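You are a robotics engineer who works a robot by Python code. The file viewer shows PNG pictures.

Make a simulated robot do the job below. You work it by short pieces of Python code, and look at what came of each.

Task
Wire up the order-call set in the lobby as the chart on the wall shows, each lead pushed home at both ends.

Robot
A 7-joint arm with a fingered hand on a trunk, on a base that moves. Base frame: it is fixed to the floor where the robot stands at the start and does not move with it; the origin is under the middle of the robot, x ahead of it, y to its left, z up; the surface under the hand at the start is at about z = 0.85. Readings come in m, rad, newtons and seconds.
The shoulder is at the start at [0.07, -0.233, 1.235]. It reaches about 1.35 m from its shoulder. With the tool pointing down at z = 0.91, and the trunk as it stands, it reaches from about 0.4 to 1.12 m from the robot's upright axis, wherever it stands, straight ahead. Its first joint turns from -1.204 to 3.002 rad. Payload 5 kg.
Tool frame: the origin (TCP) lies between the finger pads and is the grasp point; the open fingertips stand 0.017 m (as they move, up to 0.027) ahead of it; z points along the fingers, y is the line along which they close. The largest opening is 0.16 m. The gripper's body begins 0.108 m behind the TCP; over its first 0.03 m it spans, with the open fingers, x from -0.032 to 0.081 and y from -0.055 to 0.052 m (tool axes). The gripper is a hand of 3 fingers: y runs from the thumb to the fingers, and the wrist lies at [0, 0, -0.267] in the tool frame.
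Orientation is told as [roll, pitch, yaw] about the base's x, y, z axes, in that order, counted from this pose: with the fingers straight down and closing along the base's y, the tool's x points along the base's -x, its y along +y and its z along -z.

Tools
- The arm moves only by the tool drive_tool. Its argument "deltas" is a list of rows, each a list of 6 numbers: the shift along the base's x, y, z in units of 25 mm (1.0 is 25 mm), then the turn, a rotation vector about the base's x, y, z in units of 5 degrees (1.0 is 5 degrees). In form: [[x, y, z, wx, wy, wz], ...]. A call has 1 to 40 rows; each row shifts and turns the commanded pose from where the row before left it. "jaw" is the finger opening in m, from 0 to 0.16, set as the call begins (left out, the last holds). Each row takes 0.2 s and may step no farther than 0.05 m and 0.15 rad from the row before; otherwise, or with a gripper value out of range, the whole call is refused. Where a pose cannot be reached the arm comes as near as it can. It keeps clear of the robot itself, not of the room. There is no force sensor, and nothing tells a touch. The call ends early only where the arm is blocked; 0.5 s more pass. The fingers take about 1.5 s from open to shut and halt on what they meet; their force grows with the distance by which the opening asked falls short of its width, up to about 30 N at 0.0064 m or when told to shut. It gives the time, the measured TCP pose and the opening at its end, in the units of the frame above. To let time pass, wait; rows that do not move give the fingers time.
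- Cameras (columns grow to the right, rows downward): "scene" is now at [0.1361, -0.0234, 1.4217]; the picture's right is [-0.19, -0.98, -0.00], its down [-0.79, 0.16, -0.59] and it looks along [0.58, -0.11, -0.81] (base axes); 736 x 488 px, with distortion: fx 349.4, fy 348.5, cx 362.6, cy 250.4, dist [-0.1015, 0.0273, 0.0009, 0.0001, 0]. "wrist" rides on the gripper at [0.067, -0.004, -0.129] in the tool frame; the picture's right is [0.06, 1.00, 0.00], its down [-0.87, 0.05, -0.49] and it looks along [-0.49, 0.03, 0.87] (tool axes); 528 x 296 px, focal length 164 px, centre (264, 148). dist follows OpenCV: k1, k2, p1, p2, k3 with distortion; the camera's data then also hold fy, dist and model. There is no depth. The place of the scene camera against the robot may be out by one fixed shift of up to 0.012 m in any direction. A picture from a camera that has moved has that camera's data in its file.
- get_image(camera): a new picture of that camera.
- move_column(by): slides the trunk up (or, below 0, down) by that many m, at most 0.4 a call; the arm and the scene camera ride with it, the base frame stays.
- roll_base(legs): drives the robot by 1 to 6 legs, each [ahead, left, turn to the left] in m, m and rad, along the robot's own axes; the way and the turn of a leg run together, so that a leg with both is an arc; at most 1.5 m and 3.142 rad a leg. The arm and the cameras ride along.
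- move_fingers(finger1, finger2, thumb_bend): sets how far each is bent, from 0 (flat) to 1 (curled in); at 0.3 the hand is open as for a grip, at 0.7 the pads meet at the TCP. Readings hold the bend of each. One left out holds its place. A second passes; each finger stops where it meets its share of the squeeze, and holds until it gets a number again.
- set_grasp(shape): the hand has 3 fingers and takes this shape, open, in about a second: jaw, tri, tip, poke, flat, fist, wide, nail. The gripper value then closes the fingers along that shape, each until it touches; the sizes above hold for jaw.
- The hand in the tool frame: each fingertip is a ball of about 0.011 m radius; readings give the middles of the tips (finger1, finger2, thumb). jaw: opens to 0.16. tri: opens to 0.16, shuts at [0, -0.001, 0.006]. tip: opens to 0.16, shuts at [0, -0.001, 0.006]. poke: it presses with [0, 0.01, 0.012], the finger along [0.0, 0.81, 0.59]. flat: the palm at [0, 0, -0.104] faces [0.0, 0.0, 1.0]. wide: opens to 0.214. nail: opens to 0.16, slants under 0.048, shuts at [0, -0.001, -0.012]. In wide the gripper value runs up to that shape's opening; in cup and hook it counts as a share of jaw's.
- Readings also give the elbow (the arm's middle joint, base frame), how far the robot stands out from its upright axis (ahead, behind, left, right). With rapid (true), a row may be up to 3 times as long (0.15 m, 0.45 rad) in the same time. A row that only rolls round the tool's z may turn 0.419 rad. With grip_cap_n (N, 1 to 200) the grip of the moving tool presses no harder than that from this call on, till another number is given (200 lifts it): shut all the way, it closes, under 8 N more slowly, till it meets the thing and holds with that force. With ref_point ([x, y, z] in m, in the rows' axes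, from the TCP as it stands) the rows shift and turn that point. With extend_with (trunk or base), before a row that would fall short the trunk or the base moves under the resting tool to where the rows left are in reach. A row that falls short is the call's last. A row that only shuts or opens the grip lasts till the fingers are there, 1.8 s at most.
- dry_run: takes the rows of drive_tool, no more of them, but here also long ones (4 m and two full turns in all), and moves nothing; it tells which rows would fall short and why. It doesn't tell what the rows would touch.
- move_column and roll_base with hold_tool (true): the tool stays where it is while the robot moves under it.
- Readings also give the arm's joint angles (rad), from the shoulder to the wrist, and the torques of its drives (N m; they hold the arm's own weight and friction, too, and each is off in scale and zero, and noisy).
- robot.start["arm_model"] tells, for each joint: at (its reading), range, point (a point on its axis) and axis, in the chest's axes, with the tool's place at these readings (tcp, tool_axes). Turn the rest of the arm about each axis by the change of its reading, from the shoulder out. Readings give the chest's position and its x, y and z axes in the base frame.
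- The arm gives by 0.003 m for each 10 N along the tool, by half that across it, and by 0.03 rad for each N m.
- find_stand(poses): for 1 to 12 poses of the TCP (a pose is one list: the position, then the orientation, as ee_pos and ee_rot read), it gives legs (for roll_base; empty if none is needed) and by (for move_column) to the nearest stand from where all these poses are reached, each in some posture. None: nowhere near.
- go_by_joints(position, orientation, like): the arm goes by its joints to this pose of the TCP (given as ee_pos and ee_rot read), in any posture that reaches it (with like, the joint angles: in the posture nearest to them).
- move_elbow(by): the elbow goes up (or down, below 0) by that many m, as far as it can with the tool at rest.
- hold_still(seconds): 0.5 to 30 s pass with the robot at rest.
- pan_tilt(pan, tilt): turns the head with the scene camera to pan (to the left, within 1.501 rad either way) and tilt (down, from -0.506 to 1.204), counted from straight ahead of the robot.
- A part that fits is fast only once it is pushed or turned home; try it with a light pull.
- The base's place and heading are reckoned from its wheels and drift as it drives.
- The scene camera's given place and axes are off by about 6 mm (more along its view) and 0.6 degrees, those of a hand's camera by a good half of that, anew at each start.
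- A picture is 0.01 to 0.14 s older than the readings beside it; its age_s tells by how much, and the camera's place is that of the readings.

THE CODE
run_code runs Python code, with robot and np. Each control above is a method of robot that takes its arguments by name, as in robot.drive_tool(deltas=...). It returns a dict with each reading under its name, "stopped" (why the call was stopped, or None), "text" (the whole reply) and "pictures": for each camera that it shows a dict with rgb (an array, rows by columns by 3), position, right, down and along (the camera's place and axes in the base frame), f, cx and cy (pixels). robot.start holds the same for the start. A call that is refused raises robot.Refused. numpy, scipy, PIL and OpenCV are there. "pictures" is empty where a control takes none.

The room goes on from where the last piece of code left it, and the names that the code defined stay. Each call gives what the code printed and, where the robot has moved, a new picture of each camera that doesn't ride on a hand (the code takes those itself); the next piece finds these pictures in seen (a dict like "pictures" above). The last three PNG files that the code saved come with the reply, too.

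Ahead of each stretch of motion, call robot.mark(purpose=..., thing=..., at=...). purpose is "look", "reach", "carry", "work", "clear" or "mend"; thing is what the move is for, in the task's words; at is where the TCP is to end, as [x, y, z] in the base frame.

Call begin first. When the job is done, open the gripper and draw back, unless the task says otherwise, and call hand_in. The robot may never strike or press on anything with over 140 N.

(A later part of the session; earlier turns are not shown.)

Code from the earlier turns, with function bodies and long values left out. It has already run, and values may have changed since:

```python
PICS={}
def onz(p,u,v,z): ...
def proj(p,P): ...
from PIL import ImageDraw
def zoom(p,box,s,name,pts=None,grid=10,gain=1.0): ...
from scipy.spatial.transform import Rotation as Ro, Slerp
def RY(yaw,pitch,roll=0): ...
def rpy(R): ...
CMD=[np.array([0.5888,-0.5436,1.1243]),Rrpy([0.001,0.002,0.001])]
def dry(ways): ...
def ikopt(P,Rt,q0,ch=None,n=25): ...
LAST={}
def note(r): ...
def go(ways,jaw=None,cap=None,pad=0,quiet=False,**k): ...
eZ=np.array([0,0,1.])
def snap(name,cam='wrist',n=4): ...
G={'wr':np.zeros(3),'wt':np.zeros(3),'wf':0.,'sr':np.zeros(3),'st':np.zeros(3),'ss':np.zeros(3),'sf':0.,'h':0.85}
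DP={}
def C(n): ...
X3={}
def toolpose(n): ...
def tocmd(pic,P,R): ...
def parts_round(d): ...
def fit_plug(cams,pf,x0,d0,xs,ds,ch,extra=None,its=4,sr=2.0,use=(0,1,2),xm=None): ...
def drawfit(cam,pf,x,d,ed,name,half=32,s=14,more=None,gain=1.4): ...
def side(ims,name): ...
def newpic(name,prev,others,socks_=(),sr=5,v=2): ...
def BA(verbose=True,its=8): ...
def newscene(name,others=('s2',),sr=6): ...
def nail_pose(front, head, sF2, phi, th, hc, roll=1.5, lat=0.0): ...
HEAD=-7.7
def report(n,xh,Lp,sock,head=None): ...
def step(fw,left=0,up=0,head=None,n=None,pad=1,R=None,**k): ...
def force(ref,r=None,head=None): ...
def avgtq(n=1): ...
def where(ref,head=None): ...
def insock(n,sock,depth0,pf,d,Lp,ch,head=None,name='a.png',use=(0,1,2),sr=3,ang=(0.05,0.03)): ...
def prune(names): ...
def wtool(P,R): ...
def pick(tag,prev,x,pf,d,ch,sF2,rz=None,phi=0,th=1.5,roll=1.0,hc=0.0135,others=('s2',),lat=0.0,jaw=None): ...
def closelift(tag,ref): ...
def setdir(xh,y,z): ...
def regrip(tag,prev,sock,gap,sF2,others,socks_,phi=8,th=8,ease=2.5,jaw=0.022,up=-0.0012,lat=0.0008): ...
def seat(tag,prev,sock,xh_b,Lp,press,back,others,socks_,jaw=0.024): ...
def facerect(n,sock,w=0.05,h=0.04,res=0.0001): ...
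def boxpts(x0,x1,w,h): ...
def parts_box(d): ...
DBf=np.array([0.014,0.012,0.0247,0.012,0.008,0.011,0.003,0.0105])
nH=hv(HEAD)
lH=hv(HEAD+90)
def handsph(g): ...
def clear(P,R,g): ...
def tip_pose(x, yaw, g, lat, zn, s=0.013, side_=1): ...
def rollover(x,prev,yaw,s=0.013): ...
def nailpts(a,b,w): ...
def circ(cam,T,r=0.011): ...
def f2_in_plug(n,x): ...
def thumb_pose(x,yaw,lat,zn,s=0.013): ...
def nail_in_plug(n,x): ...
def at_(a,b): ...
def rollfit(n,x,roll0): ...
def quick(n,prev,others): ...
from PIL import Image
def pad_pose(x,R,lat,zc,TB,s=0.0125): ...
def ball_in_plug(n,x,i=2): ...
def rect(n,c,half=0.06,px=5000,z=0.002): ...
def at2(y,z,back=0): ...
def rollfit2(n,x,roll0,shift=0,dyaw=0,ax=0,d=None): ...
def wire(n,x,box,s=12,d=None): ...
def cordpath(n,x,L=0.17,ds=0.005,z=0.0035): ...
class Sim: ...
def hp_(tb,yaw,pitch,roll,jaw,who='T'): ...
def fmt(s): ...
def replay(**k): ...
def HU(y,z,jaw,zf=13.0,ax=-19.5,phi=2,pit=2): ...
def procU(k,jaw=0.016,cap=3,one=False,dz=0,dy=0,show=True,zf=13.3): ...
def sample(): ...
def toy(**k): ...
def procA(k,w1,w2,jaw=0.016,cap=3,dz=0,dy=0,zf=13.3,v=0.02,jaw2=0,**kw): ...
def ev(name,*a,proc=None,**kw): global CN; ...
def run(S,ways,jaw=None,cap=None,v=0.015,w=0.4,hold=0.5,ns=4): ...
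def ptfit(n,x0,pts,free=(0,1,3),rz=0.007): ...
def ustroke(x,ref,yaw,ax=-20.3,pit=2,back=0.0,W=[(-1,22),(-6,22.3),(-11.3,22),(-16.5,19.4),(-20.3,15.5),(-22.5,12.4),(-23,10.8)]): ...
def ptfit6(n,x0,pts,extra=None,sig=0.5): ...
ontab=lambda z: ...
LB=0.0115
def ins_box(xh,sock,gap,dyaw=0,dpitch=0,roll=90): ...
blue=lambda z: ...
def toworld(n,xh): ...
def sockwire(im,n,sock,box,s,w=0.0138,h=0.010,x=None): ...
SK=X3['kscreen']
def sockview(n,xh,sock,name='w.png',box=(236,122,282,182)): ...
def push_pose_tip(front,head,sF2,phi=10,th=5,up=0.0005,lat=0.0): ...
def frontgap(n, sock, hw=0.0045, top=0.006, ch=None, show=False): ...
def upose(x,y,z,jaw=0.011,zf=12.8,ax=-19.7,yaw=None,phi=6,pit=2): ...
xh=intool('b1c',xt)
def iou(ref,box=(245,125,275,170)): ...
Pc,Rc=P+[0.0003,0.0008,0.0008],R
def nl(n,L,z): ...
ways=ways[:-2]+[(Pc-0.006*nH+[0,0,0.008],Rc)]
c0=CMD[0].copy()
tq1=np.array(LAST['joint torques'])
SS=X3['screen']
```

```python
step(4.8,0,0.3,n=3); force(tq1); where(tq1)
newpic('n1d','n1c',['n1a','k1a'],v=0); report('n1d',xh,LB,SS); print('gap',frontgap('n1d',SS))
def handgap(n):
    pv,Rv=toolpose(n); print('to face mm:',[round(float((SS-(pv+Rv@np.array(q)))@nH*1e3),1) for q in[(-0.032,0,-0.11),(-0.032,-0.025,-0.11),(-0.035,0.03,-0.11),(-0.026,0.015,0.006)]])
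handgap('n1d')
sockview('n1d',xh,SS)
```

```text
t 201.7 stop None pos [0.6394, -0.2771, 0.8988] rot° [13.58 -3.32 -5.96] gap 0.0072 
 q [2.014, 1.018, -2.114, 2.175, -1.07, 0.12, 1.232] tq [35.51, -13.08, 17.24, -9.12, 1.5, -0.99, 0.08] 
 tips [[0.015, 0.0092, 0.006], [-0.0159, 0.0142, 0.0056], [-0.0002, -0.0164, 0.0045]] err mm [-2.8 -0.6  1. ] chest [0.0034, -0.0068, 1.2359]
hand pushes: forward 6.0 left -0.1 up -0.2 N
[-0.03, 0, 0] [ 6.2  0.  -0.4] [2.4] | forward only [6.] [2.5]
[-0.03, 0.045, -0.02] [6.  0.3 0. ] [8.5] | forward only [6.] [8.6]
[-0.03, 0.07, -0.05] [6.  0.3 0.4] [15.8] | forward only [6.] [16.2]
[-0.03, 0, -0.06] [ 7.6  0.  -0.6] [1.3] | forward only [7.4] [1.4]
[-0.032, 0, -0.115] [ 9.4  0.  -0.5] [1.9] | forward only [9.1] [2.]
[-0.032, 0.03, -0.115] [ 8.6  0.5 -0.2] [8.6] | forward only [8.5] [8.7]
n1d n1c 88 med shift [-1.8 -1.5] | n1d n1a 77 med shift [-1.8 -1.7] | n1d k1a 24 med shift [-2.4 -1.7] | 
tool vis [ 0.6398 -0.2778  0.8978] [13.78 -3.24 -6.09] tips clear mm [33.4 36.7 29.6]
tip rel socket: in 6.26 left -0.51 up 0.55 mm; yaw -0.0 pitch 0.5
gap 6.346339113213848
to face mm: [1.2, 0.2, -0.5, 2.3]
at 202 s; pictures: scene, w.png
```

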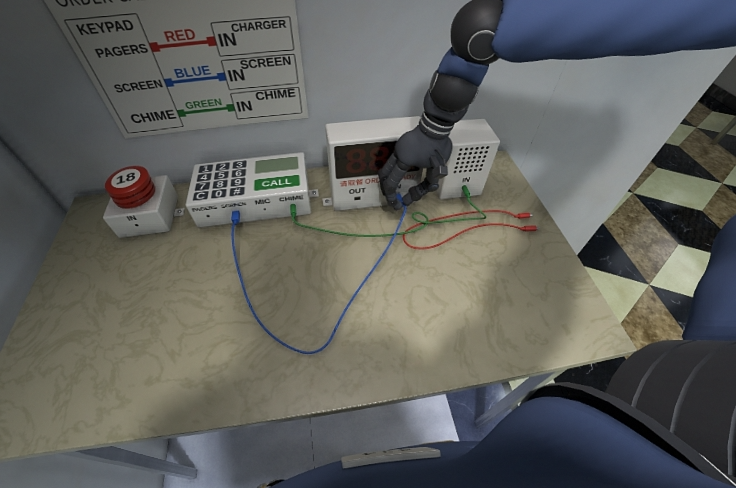

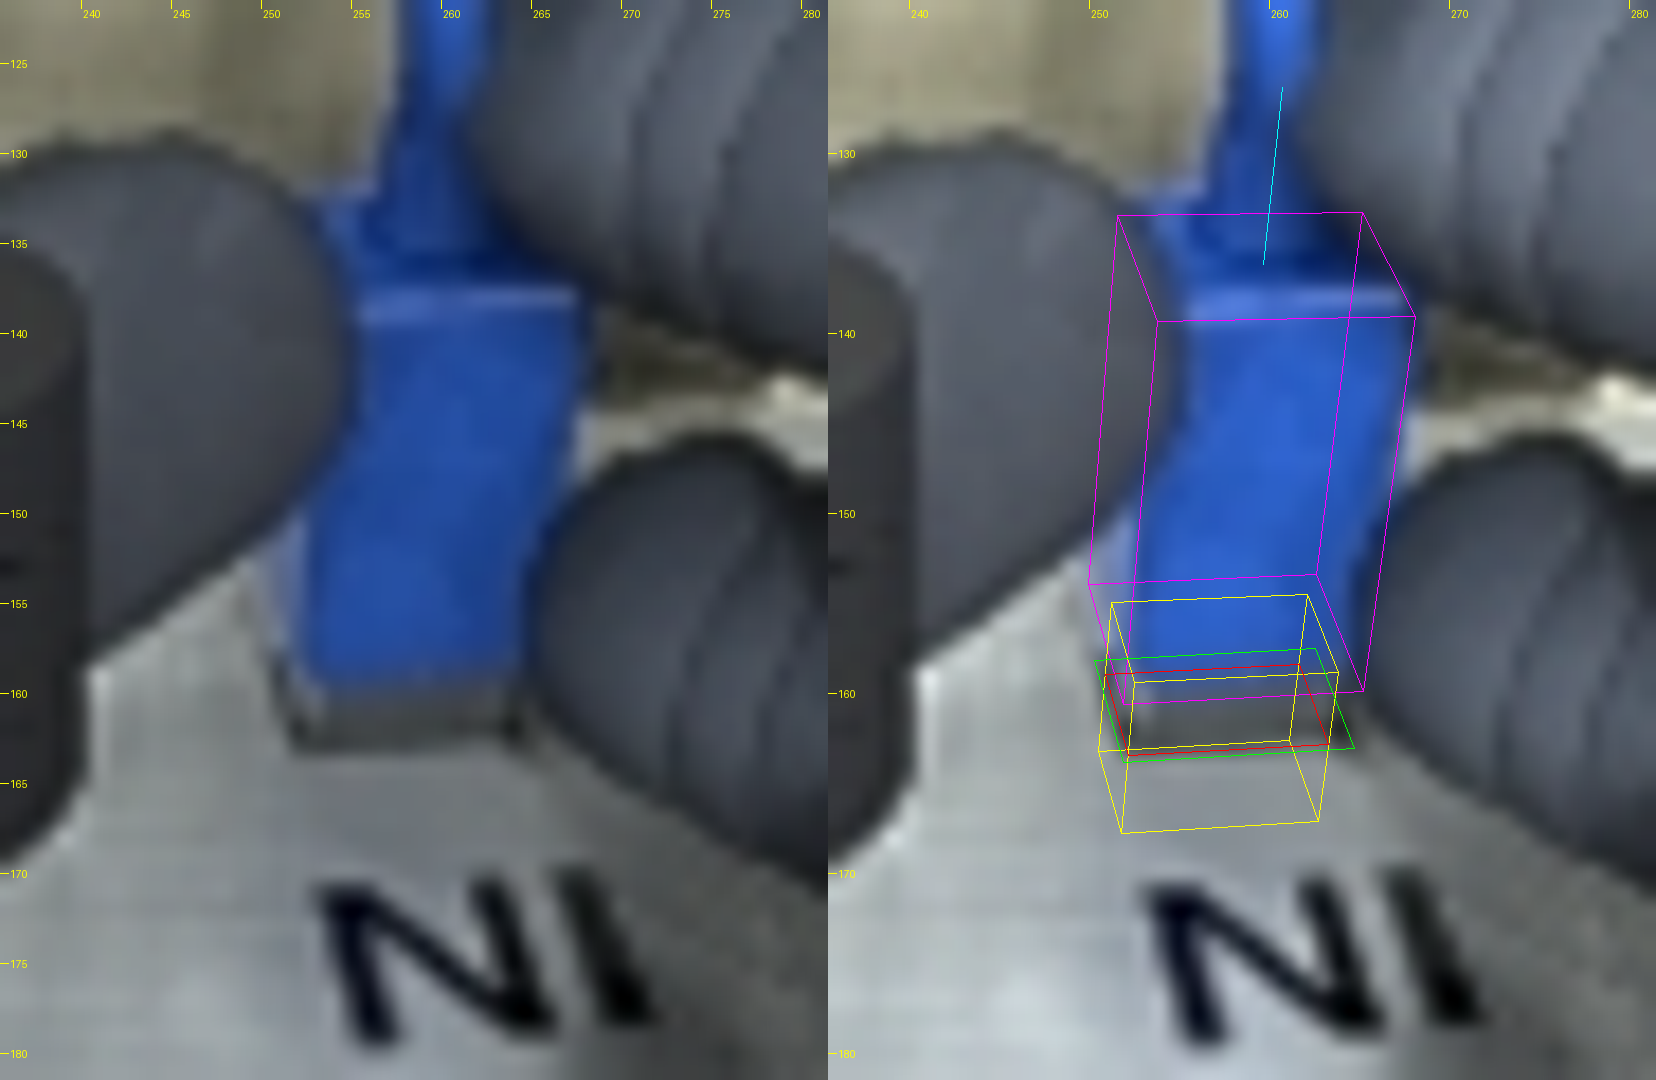

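```python
dR=Ro.from_rotvec(-np.radians(0.7)*lH).as_matrix()
Pn=SS+dR@(CMD[0]-SS)+0.0014*nH; Rn=dR@CMD[1]; print(np.degrees(rpy(Rn)))
go([(Pn,Rn)],nmin=2,pad=1,quiet=True); force(tq1)
newpic('n1e','n1d',['n1a','k1a'],v=0); g_=frontgap('n1e',SS)-0.5; print('gap',g_); handgap('n1e')
P,R=push_pose_tip(SS-g_/1e3*nH,HEAD,0.0132,phi=10,th=7,lat=0.0015,up=0.001)
Pe=P+g_/1e3*nH; print('at the end',[round(float((SS-(Pe+R@np.array(q)))@nH*1e3),1) for q in[(-0.032,0,-0.11),(-0.032,-0.03,-0.11),(-0.016,-0.062,-0.059),(-0.026,0.015,0.006)]])
Pc,Rc=tocmd('n1e',P,R); Pc=P+np.array([0.0005,0.0006,0.0004])
if g_<6.3:
    robot.mark(purpose='reach',thing='blue plug (hold further back)',at=Pc.tolist())
    go([(CMD[0]-0.002*nH,CMD[1])],nmin=1,quiet=True)
    go([(CMD[0],CMD[1])],jaw=0.021,nmin=2,quiet=True)
    snap('tmp',n=1)
    go([(CMD[0]-0.003*nH,CMD[1]),(Pc,Rc)],v=0.005,w=0.07,pad=1,ease=False)
    newpic('n1f','n1e',['n1a','k1a'],v=0); print('gap',frontgap('n1f',SS)-0.5)
    xs_=insock('n1f',SS,LB-g_/1e3,parts_box,DBf,LB,0,name=None,use=(0,2),sr=2.5,ang=(0.08,0.05))
    side([zoom(PICS['tmp'],(225,110,295,182),12,None,gain=1.8),wire('n1f',xs_,(225,110,295,182),12,d=DBf)],'w.png'); del PICS['tmp']
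```

```text
[13.563  -4.2401 -6.0575]
hand pushes: forward 8.6 left 0.5 up -2.5 N
n1e n1d 84 med shift [-0.   2.6] | n1e n1a 72 med shift [-0.   2.4] | n1e k1a 30 med shift [0.  2.4] | 
tool vis [ 0.6407 -0.2777  0.8974] [13.67 -3.69 -6.03] tips clear mm [32.8 36.4 29.2]
gap 5.236348086445673
to face mm: [1.3, 0.2, -0.4, 1.5]
at the end [7.7, 2.5, 6.5, 2.3]
t 205.5 stop None pos [0.6354, -0.2753, 0.8908] rot° [ 0.06 -7.33  2.35] gap 0.0229 
 q [2.047, 0.867, -2.154, 2.225, -1.185, -0.009, 1.25] tq [36.32, -9.73, 14.78, -5.54, 0.18, 0.36, 0.27] 
 tips [[0.0147, 0.0204, 0.006], [-0.0153, 0.0214, 0.0059], [0.0005, -0.0234, 0.0048]] err mm [-2.   0.4 -0.3] chest [0.0061, -0.0055, 1.2321]
n1f n1e 35 med shift [ 0.6 -1.6] | n1f n1a 40 med shift [ 0.7 -1.7] | 
tool vis [ 0.6367 -0.276   0.8904] [ 0.23 -7.14  2.21] tips clear mm [22.9 26.8 25.7]
gap 5.23312848312209
body front from face 5.76 mm (±0.56), yaw 0.1 pitch -0.5 tips in plug frame [[-42.6, 18.3, -2.9], [-13.5, 24.3, 1.2], [-21.3, -22.5, 0.1]]
at 206 s; pictures: scene, w.png
```

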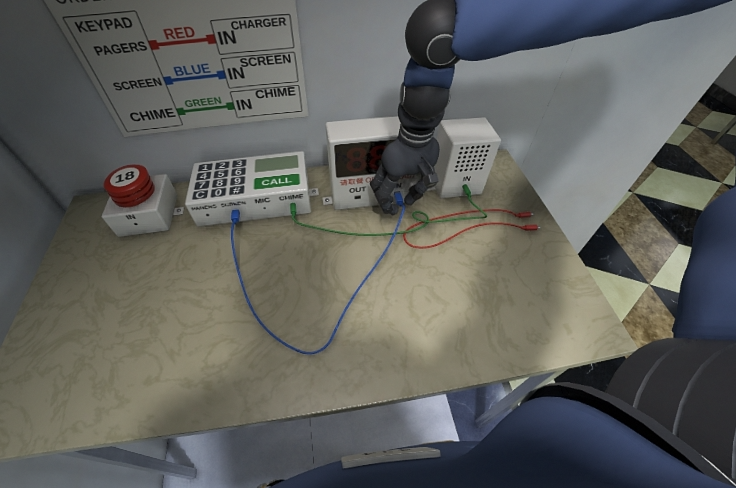

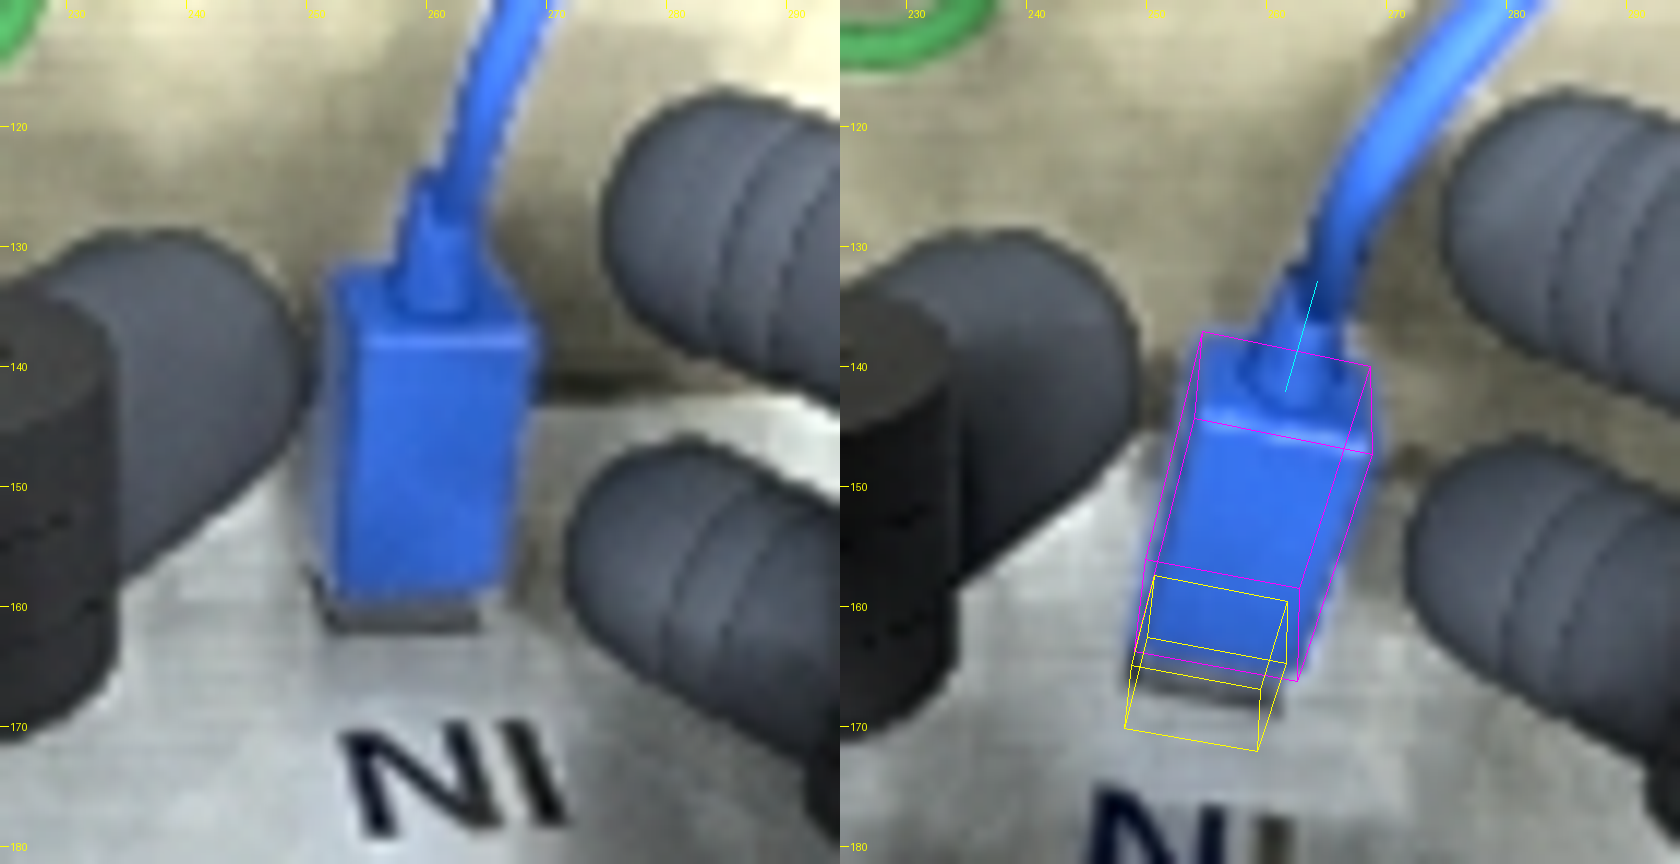

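```python
go([(CMD[0],CMD[1])],jaw=0.0,cap=30,nmin=3,quiet=True); tq1=np.array(LAST['joint torques'])
robot.mark(purpose='work',thing='blue plug into screen IN',at=(CMD[0]+0.005*nH).tolist())
step(9,0,0,n=4,pad=0,quiet=True); force(tq1); quick('n1g','n1f',['n1a']); print('gap',frontgap('n1g',SS)-0.5)
step(4,0.4,0,n=2,quiet=True); force(tq1); where(tq1)
newpic('n1h','n1f',['n1a'],v=0); print('gap',frontgap('n1h',SS)-0.5); handgap('n1h')
side([zoom(PICS[k],(235,125,285,182),12,None,gain=2.0) for k in['n1g','n1h']],'w.png')
```

```text
hand pushes: forward 11.9 left -0.9 up -2.0 N
n1g n1f 39 med shift [0.7 0.3] | n1g n1a 34 med shift [0.9 0.2] | 
gap 0.48098860389555176
hand pushes: forward 23.1 left 1.9 up -2.6 N
[-0.03, 0, 0] [23.6  2.1 -2.8] [1.5] | forward only [22.6] [9.]
[-0.03, 0.045, -0.02] [23.3  3.5 -2.2] [57.2] | forward only [22.5] [72.8]
[-0.03, 0.07, -0.05] [23.1  4.3 -1.2] [149.2] | forward only [22.5] [170.2]
[-0.03, 0, -0.06] [28.7  2.6 -2.6] [7.2] | forward only [27.6] [15.3]
[-0.032, 0, -0.115] [34.5  3.3 -1.4] [47.5] | forward only [33.7] [57.1]
[-0.032, 0.03, -0.115] [32.2  5.3 -1.5] [104.2] | forward only [31.1] [127.7]
n1h n1f 38 med shift [0.9 1.3] | n1h n1a 35 med shift [0.9 1.3] | 
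tool vis [ 0.6423 -0.2769  0.8898] [ 0.25 -6.66  2.38] tips clear mm [22.1 25.8 25.9]
gap 0.5175350800086258
to face mm: [6.7, 2.3, 9.1, 2.1]
at 209 s; pictures: scene, w.png
```

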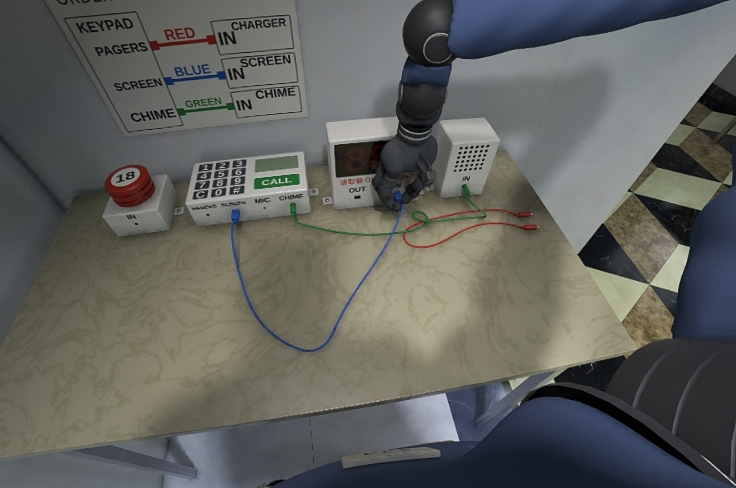

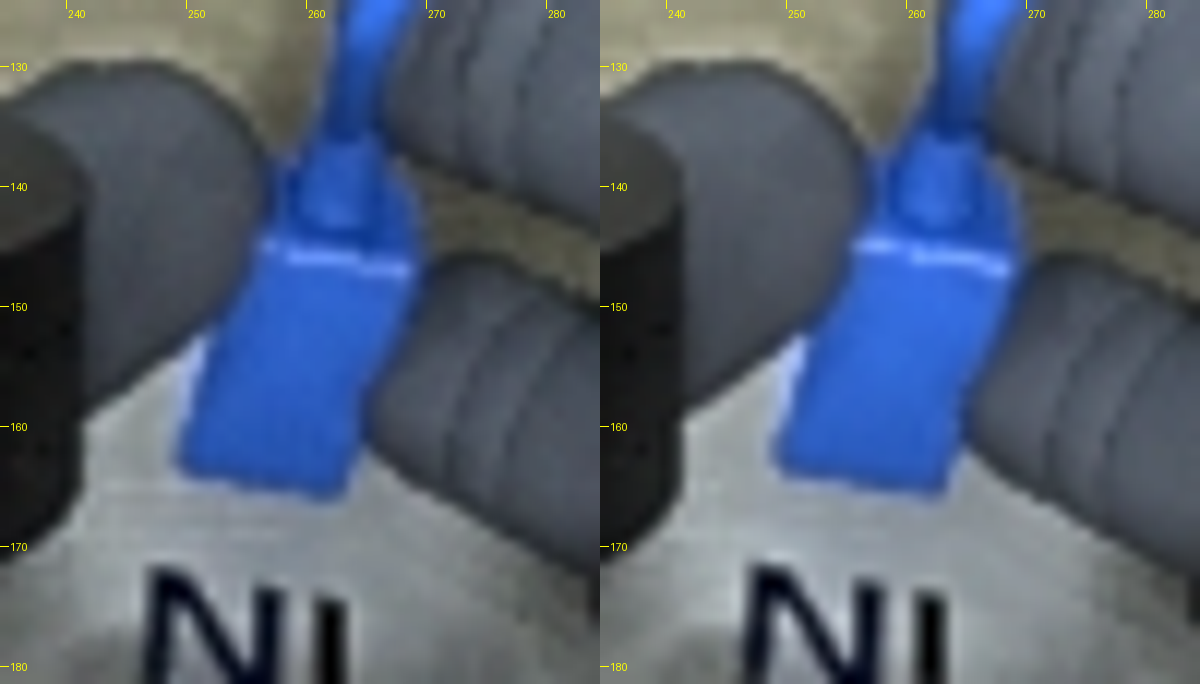

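```python
step(-9.6,-0.2,0,n=3,quiet=True); force(tq1); quick('n1i','n1h',['n1a']); print('gap',frontgap('n1i',SS)-0.5)
robot.mark(purpose='clear',thing='blue plug in screen IN',at=CMD[0].tolist())
go([(CMD[0]+0.0012*nH,CMD[1])],jaw=0.024,nmin=2)
newpic('n1j','n1h',['n1a'],v=0); print('gap',frontgap('n1j',SS)-0.5,SS@nH,SS[2]-G['h'])
def faceimg(n,sock,hw=0.02,lo=-0.012,hi=0.036,res=0.0001):
    return rect(C(n),sock+hw*lH+hi*eZ,-lH,-eZ,int(2*hw/res),int((hi-lo)/res),res,PICS[n]['rgb'])
ims=[faceimg(k,SS) for k in['n1b','n1f','n1h','n1j']]+[faceimg(k,SK) for k in['k2f','k2k']]
im=np.hstack([np.clip(i*(200/np.percentile(i,90)),0,255).astype(np.uint8) for i in ims]); im=Image.fromarray(im); dr=ImageDraw.Draw(im)
for y in(120,220,300,310,410): dr.line([0,y,im.size[0],y],fill=(255,255,0))
im.resize((im.size[0]*3//4,im.size[1]*3//4)).save('w.png')
```

```text
hand pushes: forward -0.3 left 1.2 up -0.1 N
n1i n1h 43 med shift [-1.8 -1.1] | n1i n1a 35 med shift [-1.9 -1.1] | 
gap 0.5218595852562962
t 211.4 stop None pos [0.6413, -0.2757, 0.8915] rot° [ 0.06 -7.28  2.29] gap 0.0246 
 q [2.044, 0.862, -2.159, 2.213, -1.178, -0.009, 1.243] tq [36.57, -11.04, 15.15, -5.41, 0.24, 0.32, 0.31] 
 tips [[0.0147, 0.0223, 0.0063], [-0.015, 0.0229, 0.0058], [0.0002, -0.0242, 0.005]] err mm [-0.7  0.4  0.4] chest [0.004, -0.0047, 1.2345]
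n1j n1h 40 med shift [-1.8 -1.1] | n1j n1a 36 med shift [-1.9 -1.1] | 
tool vis [ 0.6415 -0.2759  0.8897] [ 0.25 -7.16  2.3 ] tips clear mm [21.9 26.1 24.8]
gap 0.6043114161057206 0.699187570930648 0.03631272884032377
at 211 s; pictures: scene, w.png
```

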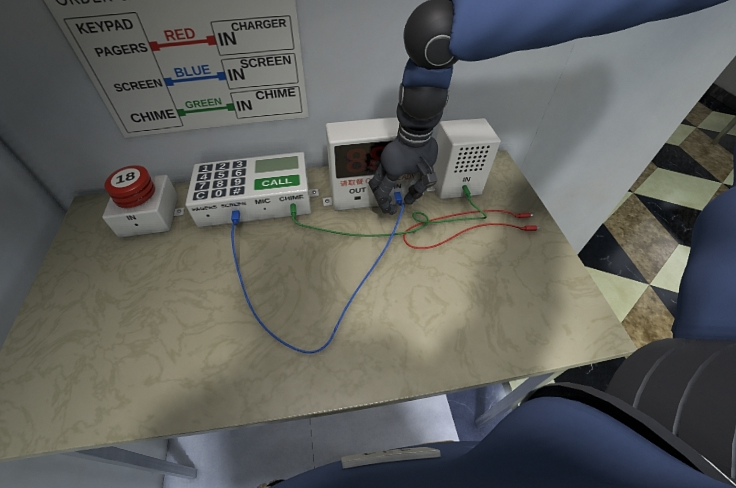

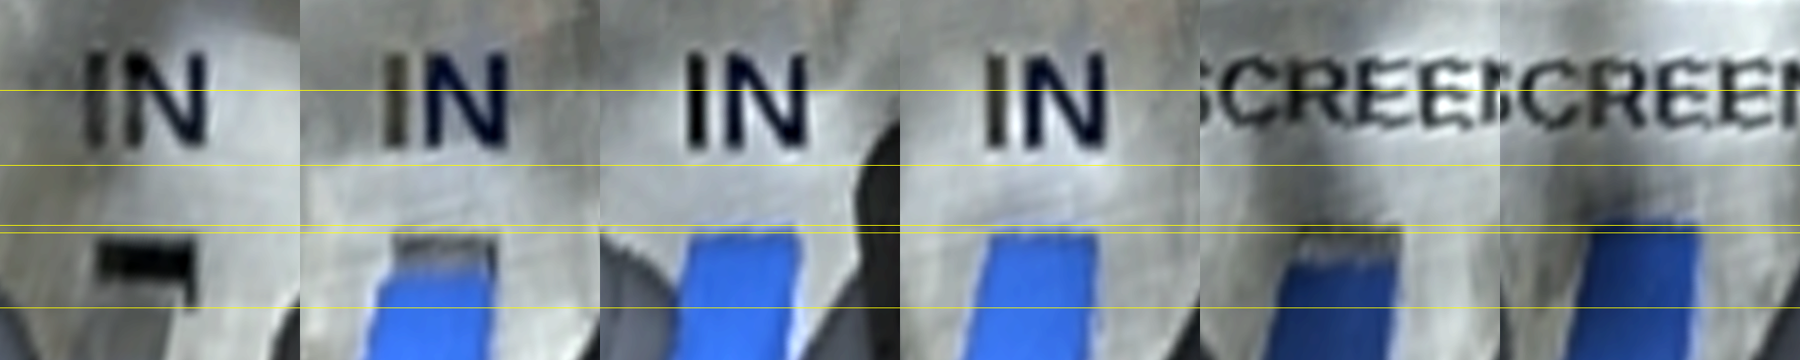

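```python
prune(['n1c','n1d','n1e','n1g','n1h','n1i','b1b','b1c','b1d','b2t','b2v','b2w','k2e','s19'])
newscene('s21'); BA(0)
print([k for k in DP])
c=proj(C('s21'),[0.53,-0.555,G['h']+0.007])[0]
a=zoom(PICS['s21'],(int(c[0]-30),int(c[1]-22),int(c[0]+20),int(c[1]+22)),18,None,gain=1.3,grid=5)
a.save('w.png')
ims=[]
for k in['w0','c1a','c1b','c1h','n1j']:
    c=proj(C(k),[0.53,-0.545,G['h']+0.007])[0]; print(k,c)
    if 0<c[0]<528 and 0<c[1]<296: ims.append(zoom(PICS[k],(int(c[0]-40),int(c[1]-35),int(c[0]+40),int(c[1]+35)),8,None,gain=1.2))
side(ims[:3],'w2.png')
```

```text
s21 s2 691 med shift [-0.  0.] | 
['g1a', 'g1b', 's0', 's1', 's2', 's4', 's5', 'w0', 'g1c', 'g1d', 'g1e', 'g1f', 'g1g', 'g1h', 'g1i', 'g1j', 'g1k', 'g1l', 's8', 'g1m', 'g1n', 'g1o', 'g1p', 's10', 'g1q', 's11', 'c1a', 's12', 'c1b', 's13', 'c1c', 'c1d', 'c1e', 'c1f', 'c1g', 'c1h', 'c1i', 'c1j', 'c1k', 'c1l', 'c1m', 'c1n', 'c1o', 's15', 'g2a', 'g2d', 'g2e', 'g2f', 's16', 'k1a', 'k1b', 'k1c', 'k1d', 'k1e', 'k1f', 'k1g', 'k1p', 'k1q', 'k1r', 'b2a', 'b2b', 'b2c', 'b2d', 'b2e', 'b2f', 'b2g', 'b2h', 's17', 'b2i', 'b2j', 'b2k', 'b2l', 'b2m', 'b2n', 'b2o', 'b2p', 'b2q', 'b2r', 'b2s', 's18', 'b2t', 'b2u', 'b2v', 'b2w', 'k2a', 's19', 'k2b', 'k2c', 'k2d', 'k2e', 'k2f', 'k2g', 'k2h', 'k2ip', 'k2iq', 'k2j', 'k2k', 's20', 'b1a', 'b1b', 'b1c', 'b1d', 'n1a', 'n1b', 'n1c', 'n1d', 'n1e', 'n1f', 'n1g', 'n1h', 'n1i', 'n1j', 's21']
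w0 [263.8125  62.6061]
c1a [171.6481 135.8997]
c1b [139.1414 100.1916]
c1h [103.7551  12.2721]
n1j [-178.1247  -87.2673]
at 211 s; pictures: w.png, w2.png
```

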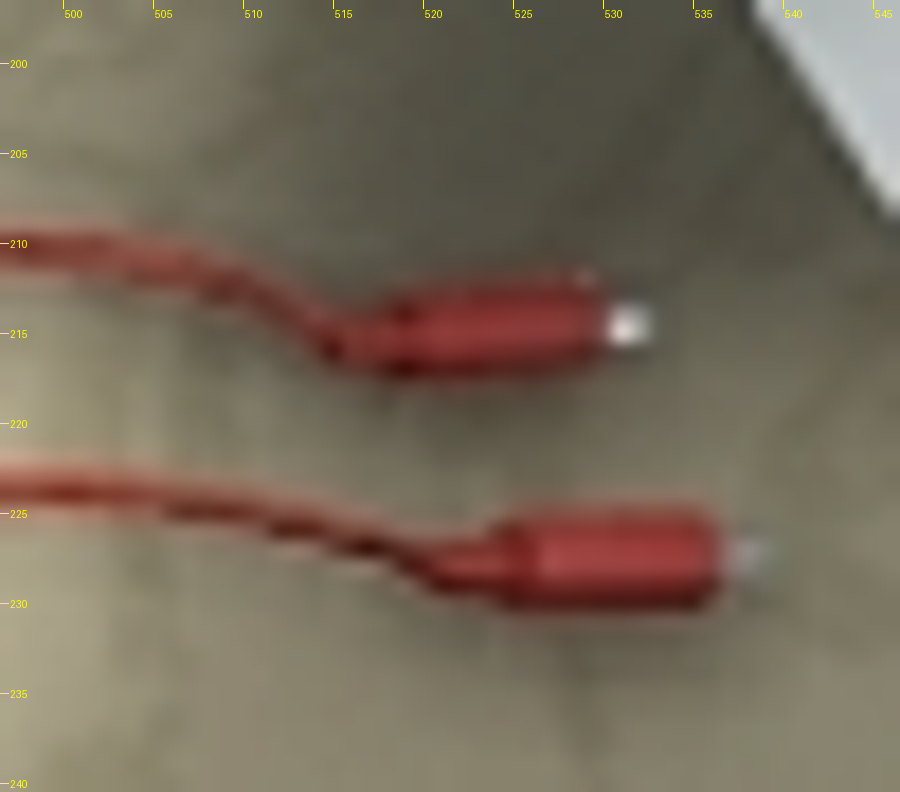

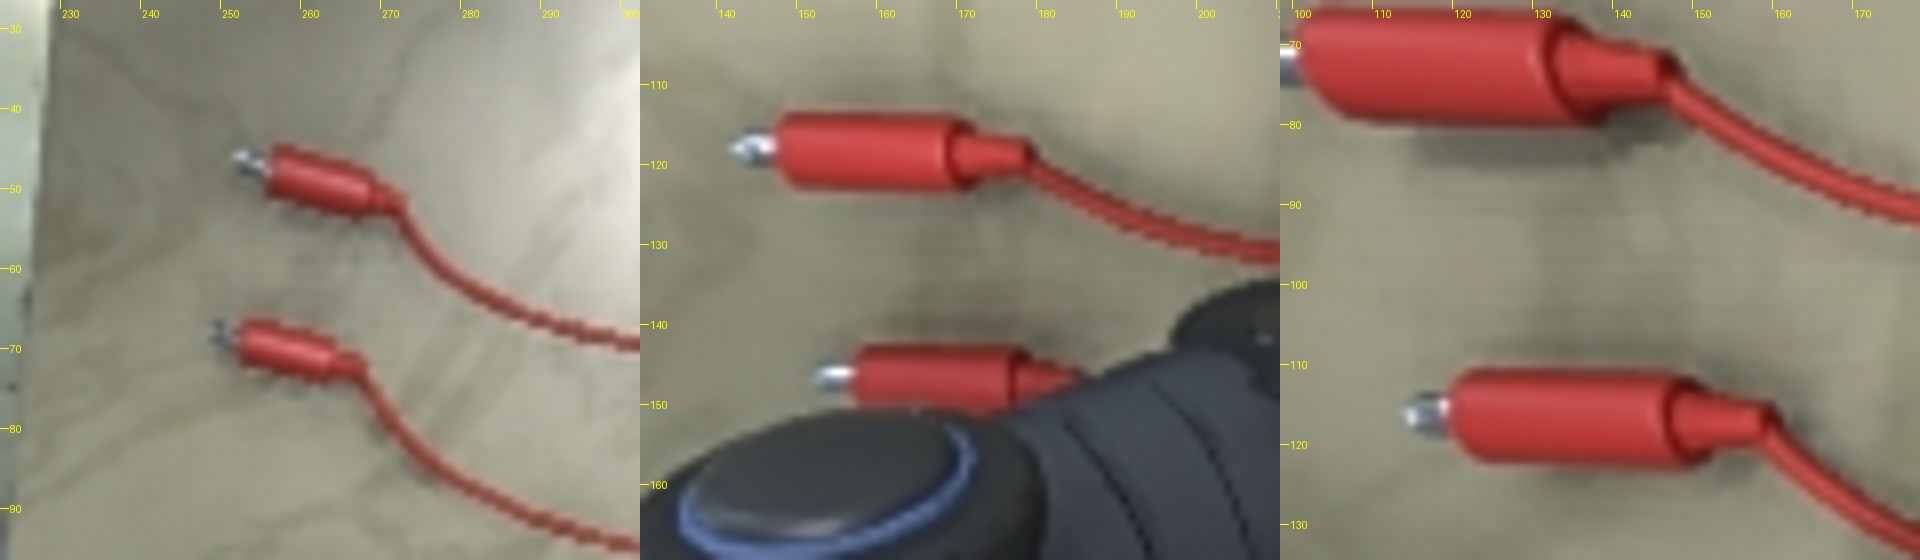

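```python
DR0=np.array([0.0067,0.028,0.00275,0.0095,0.0035,0.011])
def fr(k,uv): return np.ravel(onz(C(k),*uv,G['h']+0.0067))
res=[]
for nm,f in[('r2',fr('c1a',(149,118.5))),('r1',fr('c1b',(122,116.5)))]:
    x0=np.r_[f,np.radians(-100),0,0]
    cams=[C('c1a'),C('c1b')]
    x,d,ED,sd=fit_plug(cams,parts_round,x0,DR0,[0.004]*3+[0.1,0.003,1e-4],[0.001,0.003,1e-5,1e-5,0.001,0.002],1,extra=lambda z:[(z[2]-G['h']-z[6])/0.0001],use=(0,2),sr=2.5,its=7)
    print(nm,x[:3],np.degrees(x[3]).round(1),(d*1e3).round(1),(sd[6:]*1e3).round(2)); res.append((x,d,ED))
side([drawfit(C('c1a'),parts_round,res[0][0],res[0][1],res[0][2][0],None,half=32,s=13,gain=1.1),drawfit(C('c1b'),parts_round,res[1][0],res[1][1],res[1][2][1],None,half=42,s=13,gain=1.1).crop((0,130,1092,962))],'w.png')
```

```text
r2 [ 0.5036 -0.5619  0.8551] -98.9 [ 6.1 24.5  2.8  9.5  3.3 10.7] [0.04 0.28 0.01 0.01 0.08 0.26]
r1 [ 0.5437 -0.5684  0.855 ] -99.0 [ 6.1 24.5  2.8  9.5  3.2 10.9] [0.05 0.38 0.01 0.01 0.11 0.38]
at 211 s; pictures: w.png
```

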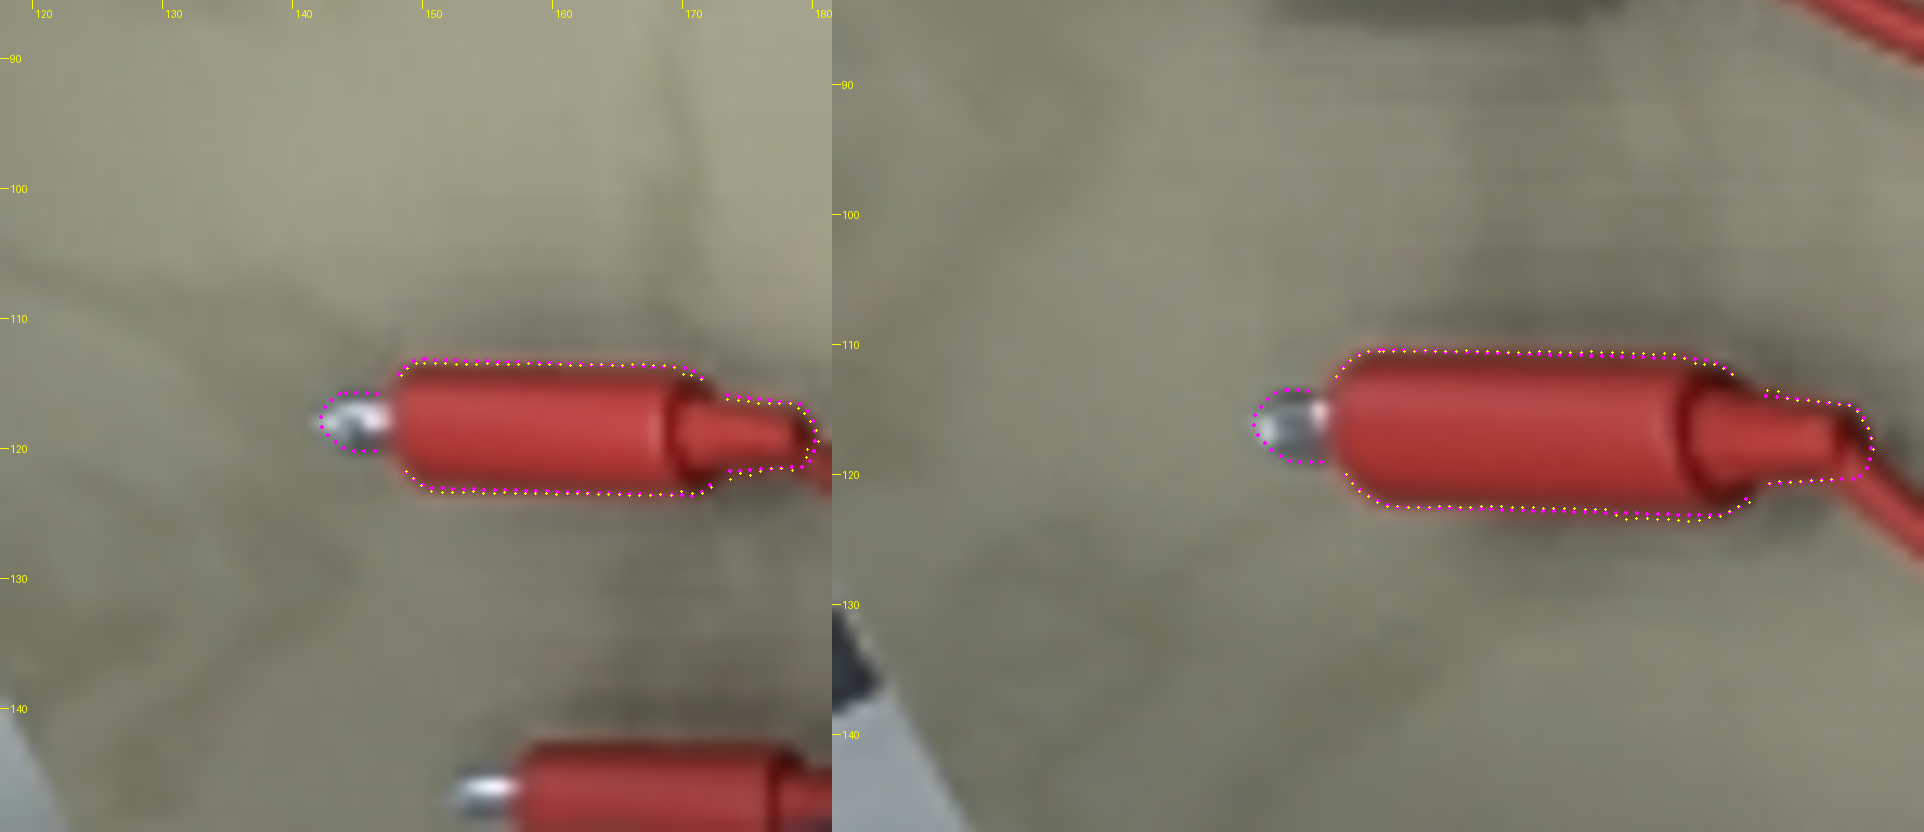

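```python
DR=np.array([0.00605,0.0246,0.00275,0.0095,0.00325,0.0108]); LR=0.0095
XR={}
for nm,(x,_,_) in zip(['r2','r1'],res):
    x_,_,ED,sd=fit_plug([C('s21')],parts_round,x,DR,[0.005]*3+[0.1,0.003,1e-4],[1e-5]*6,1,extra=lambda z:[(z[2]-G['h']-0.00605)/0.0001],use=(0,2),sr=2,its=6)
    print(nm,x_[:3],np.degrees(x_[3]).round(1),((x_-x)[:3]*1e3).round(1)); XR[nm]=x
P,R=nail_pose(XR['r1'][:3],np.degrees(XR['r1'][3]),0.0078,0,1.5,0.0135,roll=1.0); print(P,np.degrees(rpy(R)),clear(P,R,0.02))
Pa=CMD[0]-0.03*nH+[0,0,0.06]
ways=[(Pa,CMD[1]),(np.array([0.56,-0.40,0.96]),RY(-45,3,0)),(P+[0,0,0.06],R),(P,R)]
print(dry(ways)['text'])
print(robot.find_stand(poses=[list(P)+list(rpy(R))])['text'])
print(LAST['trunk travel left (down, up)'],LAST['elbow'],[j['range'] for j in robot.start['arm_model']['joints']] if 'joints' in robot.start['arm_model'] else robot.start['arm_model'])
```

```text
r2 [ 0.5046 -0.5587  0.8549] -103.7 [ 1.   3.2 -0.1]
r1 [ 0.5435 -0.5681  0.8549] -100.6 [-0.2  0.3 -0. ]
[ 0.5478 -0.5461  0.8505] [  1.      -1.5    -98.9758] (np.float64(36.4), 'chime', [15.0, 65.0, -56.0])
every row is in reach
fingertips at the last pose, as now bent (base frame): [[0.572, -0.535, 0.845], [0.567, -0.565, 0.845], [0.523, -0.543, 0.845]]
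every row is in reach
fingertips at the last pose, as now bent (base frame): [[0.572, -0.535, 0.845], [0.567, -0.565, 0.845], [0.523, -0.543, 0.845]]
legs: []
by: 0.0
[-0.625, 0.315] [0.4288, -0.6401, 1.3917] {'at': [-0.17052, 2.33159, 0.10996, 2.0272, -1.09083, 0.60249, 0.72152], 'range': [[-1.15192, 2.96706], [-0.40143, 2.56563], [-2.56563, 2.56563], [0.03491, 2.51327], [-1.46608, 1.46608], [-2.00713, 2.00713], [-3.00197, 3.00197]], 'point': [[0.0667, -0.1388, 0.0014], [0.0667, -0.2267, 0.0019], [0.0861, -0.3482, 0.1171], [0.1688, -0.6286, 0.3825], [0.5459, -0.4884, 0.2428], [0.5815, -0.5293, 0.1657], [0.5817, -0.5298, 0.1107]], 'axis': [[0.0, -1.0, 0.0052], [-0.986, 0.0009, 0.167], [0.1152, -0.7207, 0.6836], [0.0121, 0.6892, 0.7245], [0.5412, -0.6138, 0.5748], [0.7514, 0.6599, -0.0028], [0.0044, -0.0093, -0.9999]], 'slides': [False, False, False, False, False, False, False], 'tcp': [0.5826, -0.5317, -0.101], 'tool_axes': [[-1.0, 0.0007, -0.0044], [0.0008, 1.0, -0.0093], [0.0044, -0.0093, -0.9999]]}
at 211 s; pictures: scene
```

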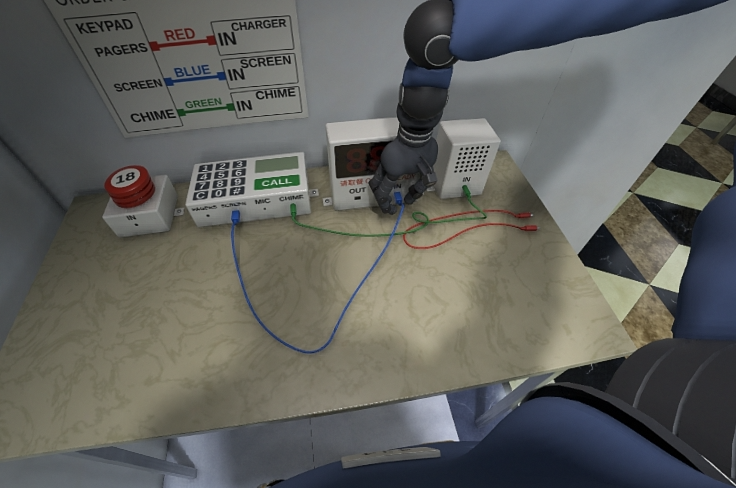

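```python
ch0=np.array(LAST['chest position']); q0=np.array(LAST['joint angles'])
P2,R2=nail_pose(np.array([0.505,-0.50,0.855]),-99,0.0078,0,1.5,0.0135,roll=1.0)
for dz in(0,0.08,0.16):
    ch=ch0+[0,0,dz]; q=q0.copy(); print('dz',dz)
    for nm,(p_,R_) in[('a',ways[0]),('b',ways[1]),('pre',(P+[0,0,0.04],R)),('grasp',(P,R)),('back',(P+[-0.08,0.06,0.05],RY(-85,0,0))),('r2',(P2,R2)),('mid',(np.array([0.5,-0.2,0.96]),RY(-45,0,0))),('pagers',(np.array([0.68,0.14,0.88]),RY(-7,2,-9))),('charger',(np.array([0.70,0.30,0.88]),RY(2,9,0)))]:
        m,q=ikopt(p_,R_,q,ch); print('  ',nm,round(float(m),2),q.round(2))
```

```text
dz 0
   a 0.23 [ 2.15  0.89 -2.14  2.28 -1.23  0.08  1.28]
   b 0.17 [ 2.39  1.07 -2.4   2.29 -1.29  0.17  1.88]
   pre 0.07 [ 2.39  1.34 -2.49  2.13 -1.39  0.05  2.44]
   grasp 0.11 [ 2.25  1.35 -2.43  2.11 -1.35 -0.    2.43]
   back 0.02 [ 2.51  1.4  -2.54  2.35 -1.45  0.07  2.37]
   r2 0.14 [ 2.24  1.31 -2.43  2.28 -1.33 -0.03  2.63]
   mid 0.05 [ 2.16  0.78 -2.07  2.46 -1.21  0.21  2.41]
   pagers 0.35 [ 2.   -0.05 -2.12  1.71 -1.12  0.36  1.82]
   charger 0.23 [ 1.86 -0.17 -1.93  1.53 -1.19  0.15  1.67]
dz 0.08
   a 0.25 [ 1.98  0.9  -2.13  2.26 -1.2  -0.07  1.26]
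   b 0.21 [ 2.19  1.09 -2.34  2.27 -1.25  0.02  1.87]
   pre 0.17 [ 2.14  1.35 -2.39  2.09 -1.29 -0.06  2.42]
   grasp 0.22 [ 1.98  1.35 -2.3   2.07 -1.25 -0.11  2.4 ]
   back 0.13 [ 2.22  1.41 -2.43  2.31 -1.34 -0.08  2.34]
   r2 0.23 [ 1.96  1.31 -2.3   2.22 -1.24 -0.16  2.59]
   mid 0.07 [ 2.    0.76 -2.1   2.44 -1.19  0.03  2.39]
   pagers 0.34 [ 1.87 -0.06 -2.14  1.67 -1.13  0.25  1.81]
   charger 0.23 [ 1.73 -0.18 -1.95  1.49 -1.19  0.03  1.64]
dz 0.16
   a 0.3 [ 1.82  0.89 -2.12  2.21 -1.15 -0.2   1.22]
   b 0.27 [ 1.98  1.1  -2.29  2.23 -1.2  -0.12  1.84]
   pre 0.27 [ 1.84  1.34 -2.23  2.04 -1.19 -0.15  2.38]
   grasp 0.33 [ 1.68  1.33 -2.14  2.   -1.14 -0.19  2.35]
   back 0.24 [ 1.85  1.4  -2.24  2.25 -1.23 -0.21  2.28]
   r2 0.32 [ 1.67  1.29 -2.16  2.15 -1.14 -0.27  2.52]
   mid 0.12 [ 1.76  0.78 -2.02  2.39 -1.25 -0.14  2.34]
   pagers 0.33 [ 1.74 -0.07 -2.15  1.6  -1.14  0.14  1.77]
   charger 0.22 [ 1.59 -0.18 -1.95  1.42 -1.2  -0.08  1.57]
at 211 s; pictures: none, as the robot has not moved
```

```python
Pa=CMD[0]-0.022*nH+0.006*lH+[0,0,0.045]
robot.mark(purpose='clear',thing='blue plug in screen IN',at=Pa.tolist())
go([(CMD[0]-0.004*nH+0.004*lH+[0,0,0.015],CMD[1]),(CMD[0]-0.010*nH+0.006*lH+[0,0,0.033],CMD[1]),(Pa,CMD[1])],v=0.014,ease=False,quiet=True)
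P,R=nail_pose(XR['r1'][:3],np.degrees(XR['r1'][3]),0.0078,0,1.5,0.0135,roll=2.5); Pp=P+[0,0,0.036]
robot.mark(purpose='reach',thing='red plug',at=Pp.tolist())
z0=LAST['ee_pos'][2]; note(robot.move_column(by=0.12)); print(LAST['ee_pos'],z0,LAST['chest position'],LAST['stopped'])
CMD[0]=CMD[0]+[0,0,0.12]
note(robot.set_grasp(shape='nail'))
ways=[(np.array([0.575,-0.37,1.02]),RY(-30,4,1)),(np.array([0.552,-0.49,0.95]),RY(-80,2,2)),(Pp+[0,0.004,0.02],R),(Pp,R)]
d=dry(ways)
if d['text'].startswith('every row'):
    go(ways,jaw=0.019,v=0.035,w=0.13,smooth=2,pad=1)
    snap('r1a'); zoom(PICS['r1a'],(0,0,528,296),3,'w.png',gain=1.3,grid=0)
```

```text
[0.6201, -0.2689, 1.0561] 0.9373 [0.0054, -0.0067, 1.3529] None
every row is in reach
fingertips at the last pose, as now bent (base frame): [[0.637, -0.546, 0.883], [0.633, -0.575, 0.884], [0.457, -0.532, 0.877]]
t 219.3 stop None pos [0.5472, -0.5465, 0.8878] rot° [  2.18  -1.32 -99.29] gap 0.0189 
 q [1.927, 1.368, -2.227, 2.098, -1.262, -0.143, 2.423] tq [23.77, -14.82, 16.23, -1.14, 0.08, 0.45, 0.32] 
 tips [[0.0156, 0.02, -0.0124], [-0.0148, 0.0202, -0.012], [0.001, -0.022, -0.0131]] err mm [-0.8 -0.4  1.8] chest [0.0037, -0.008, 1.3553]
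at 219 s; pictures: scene, w.png
```

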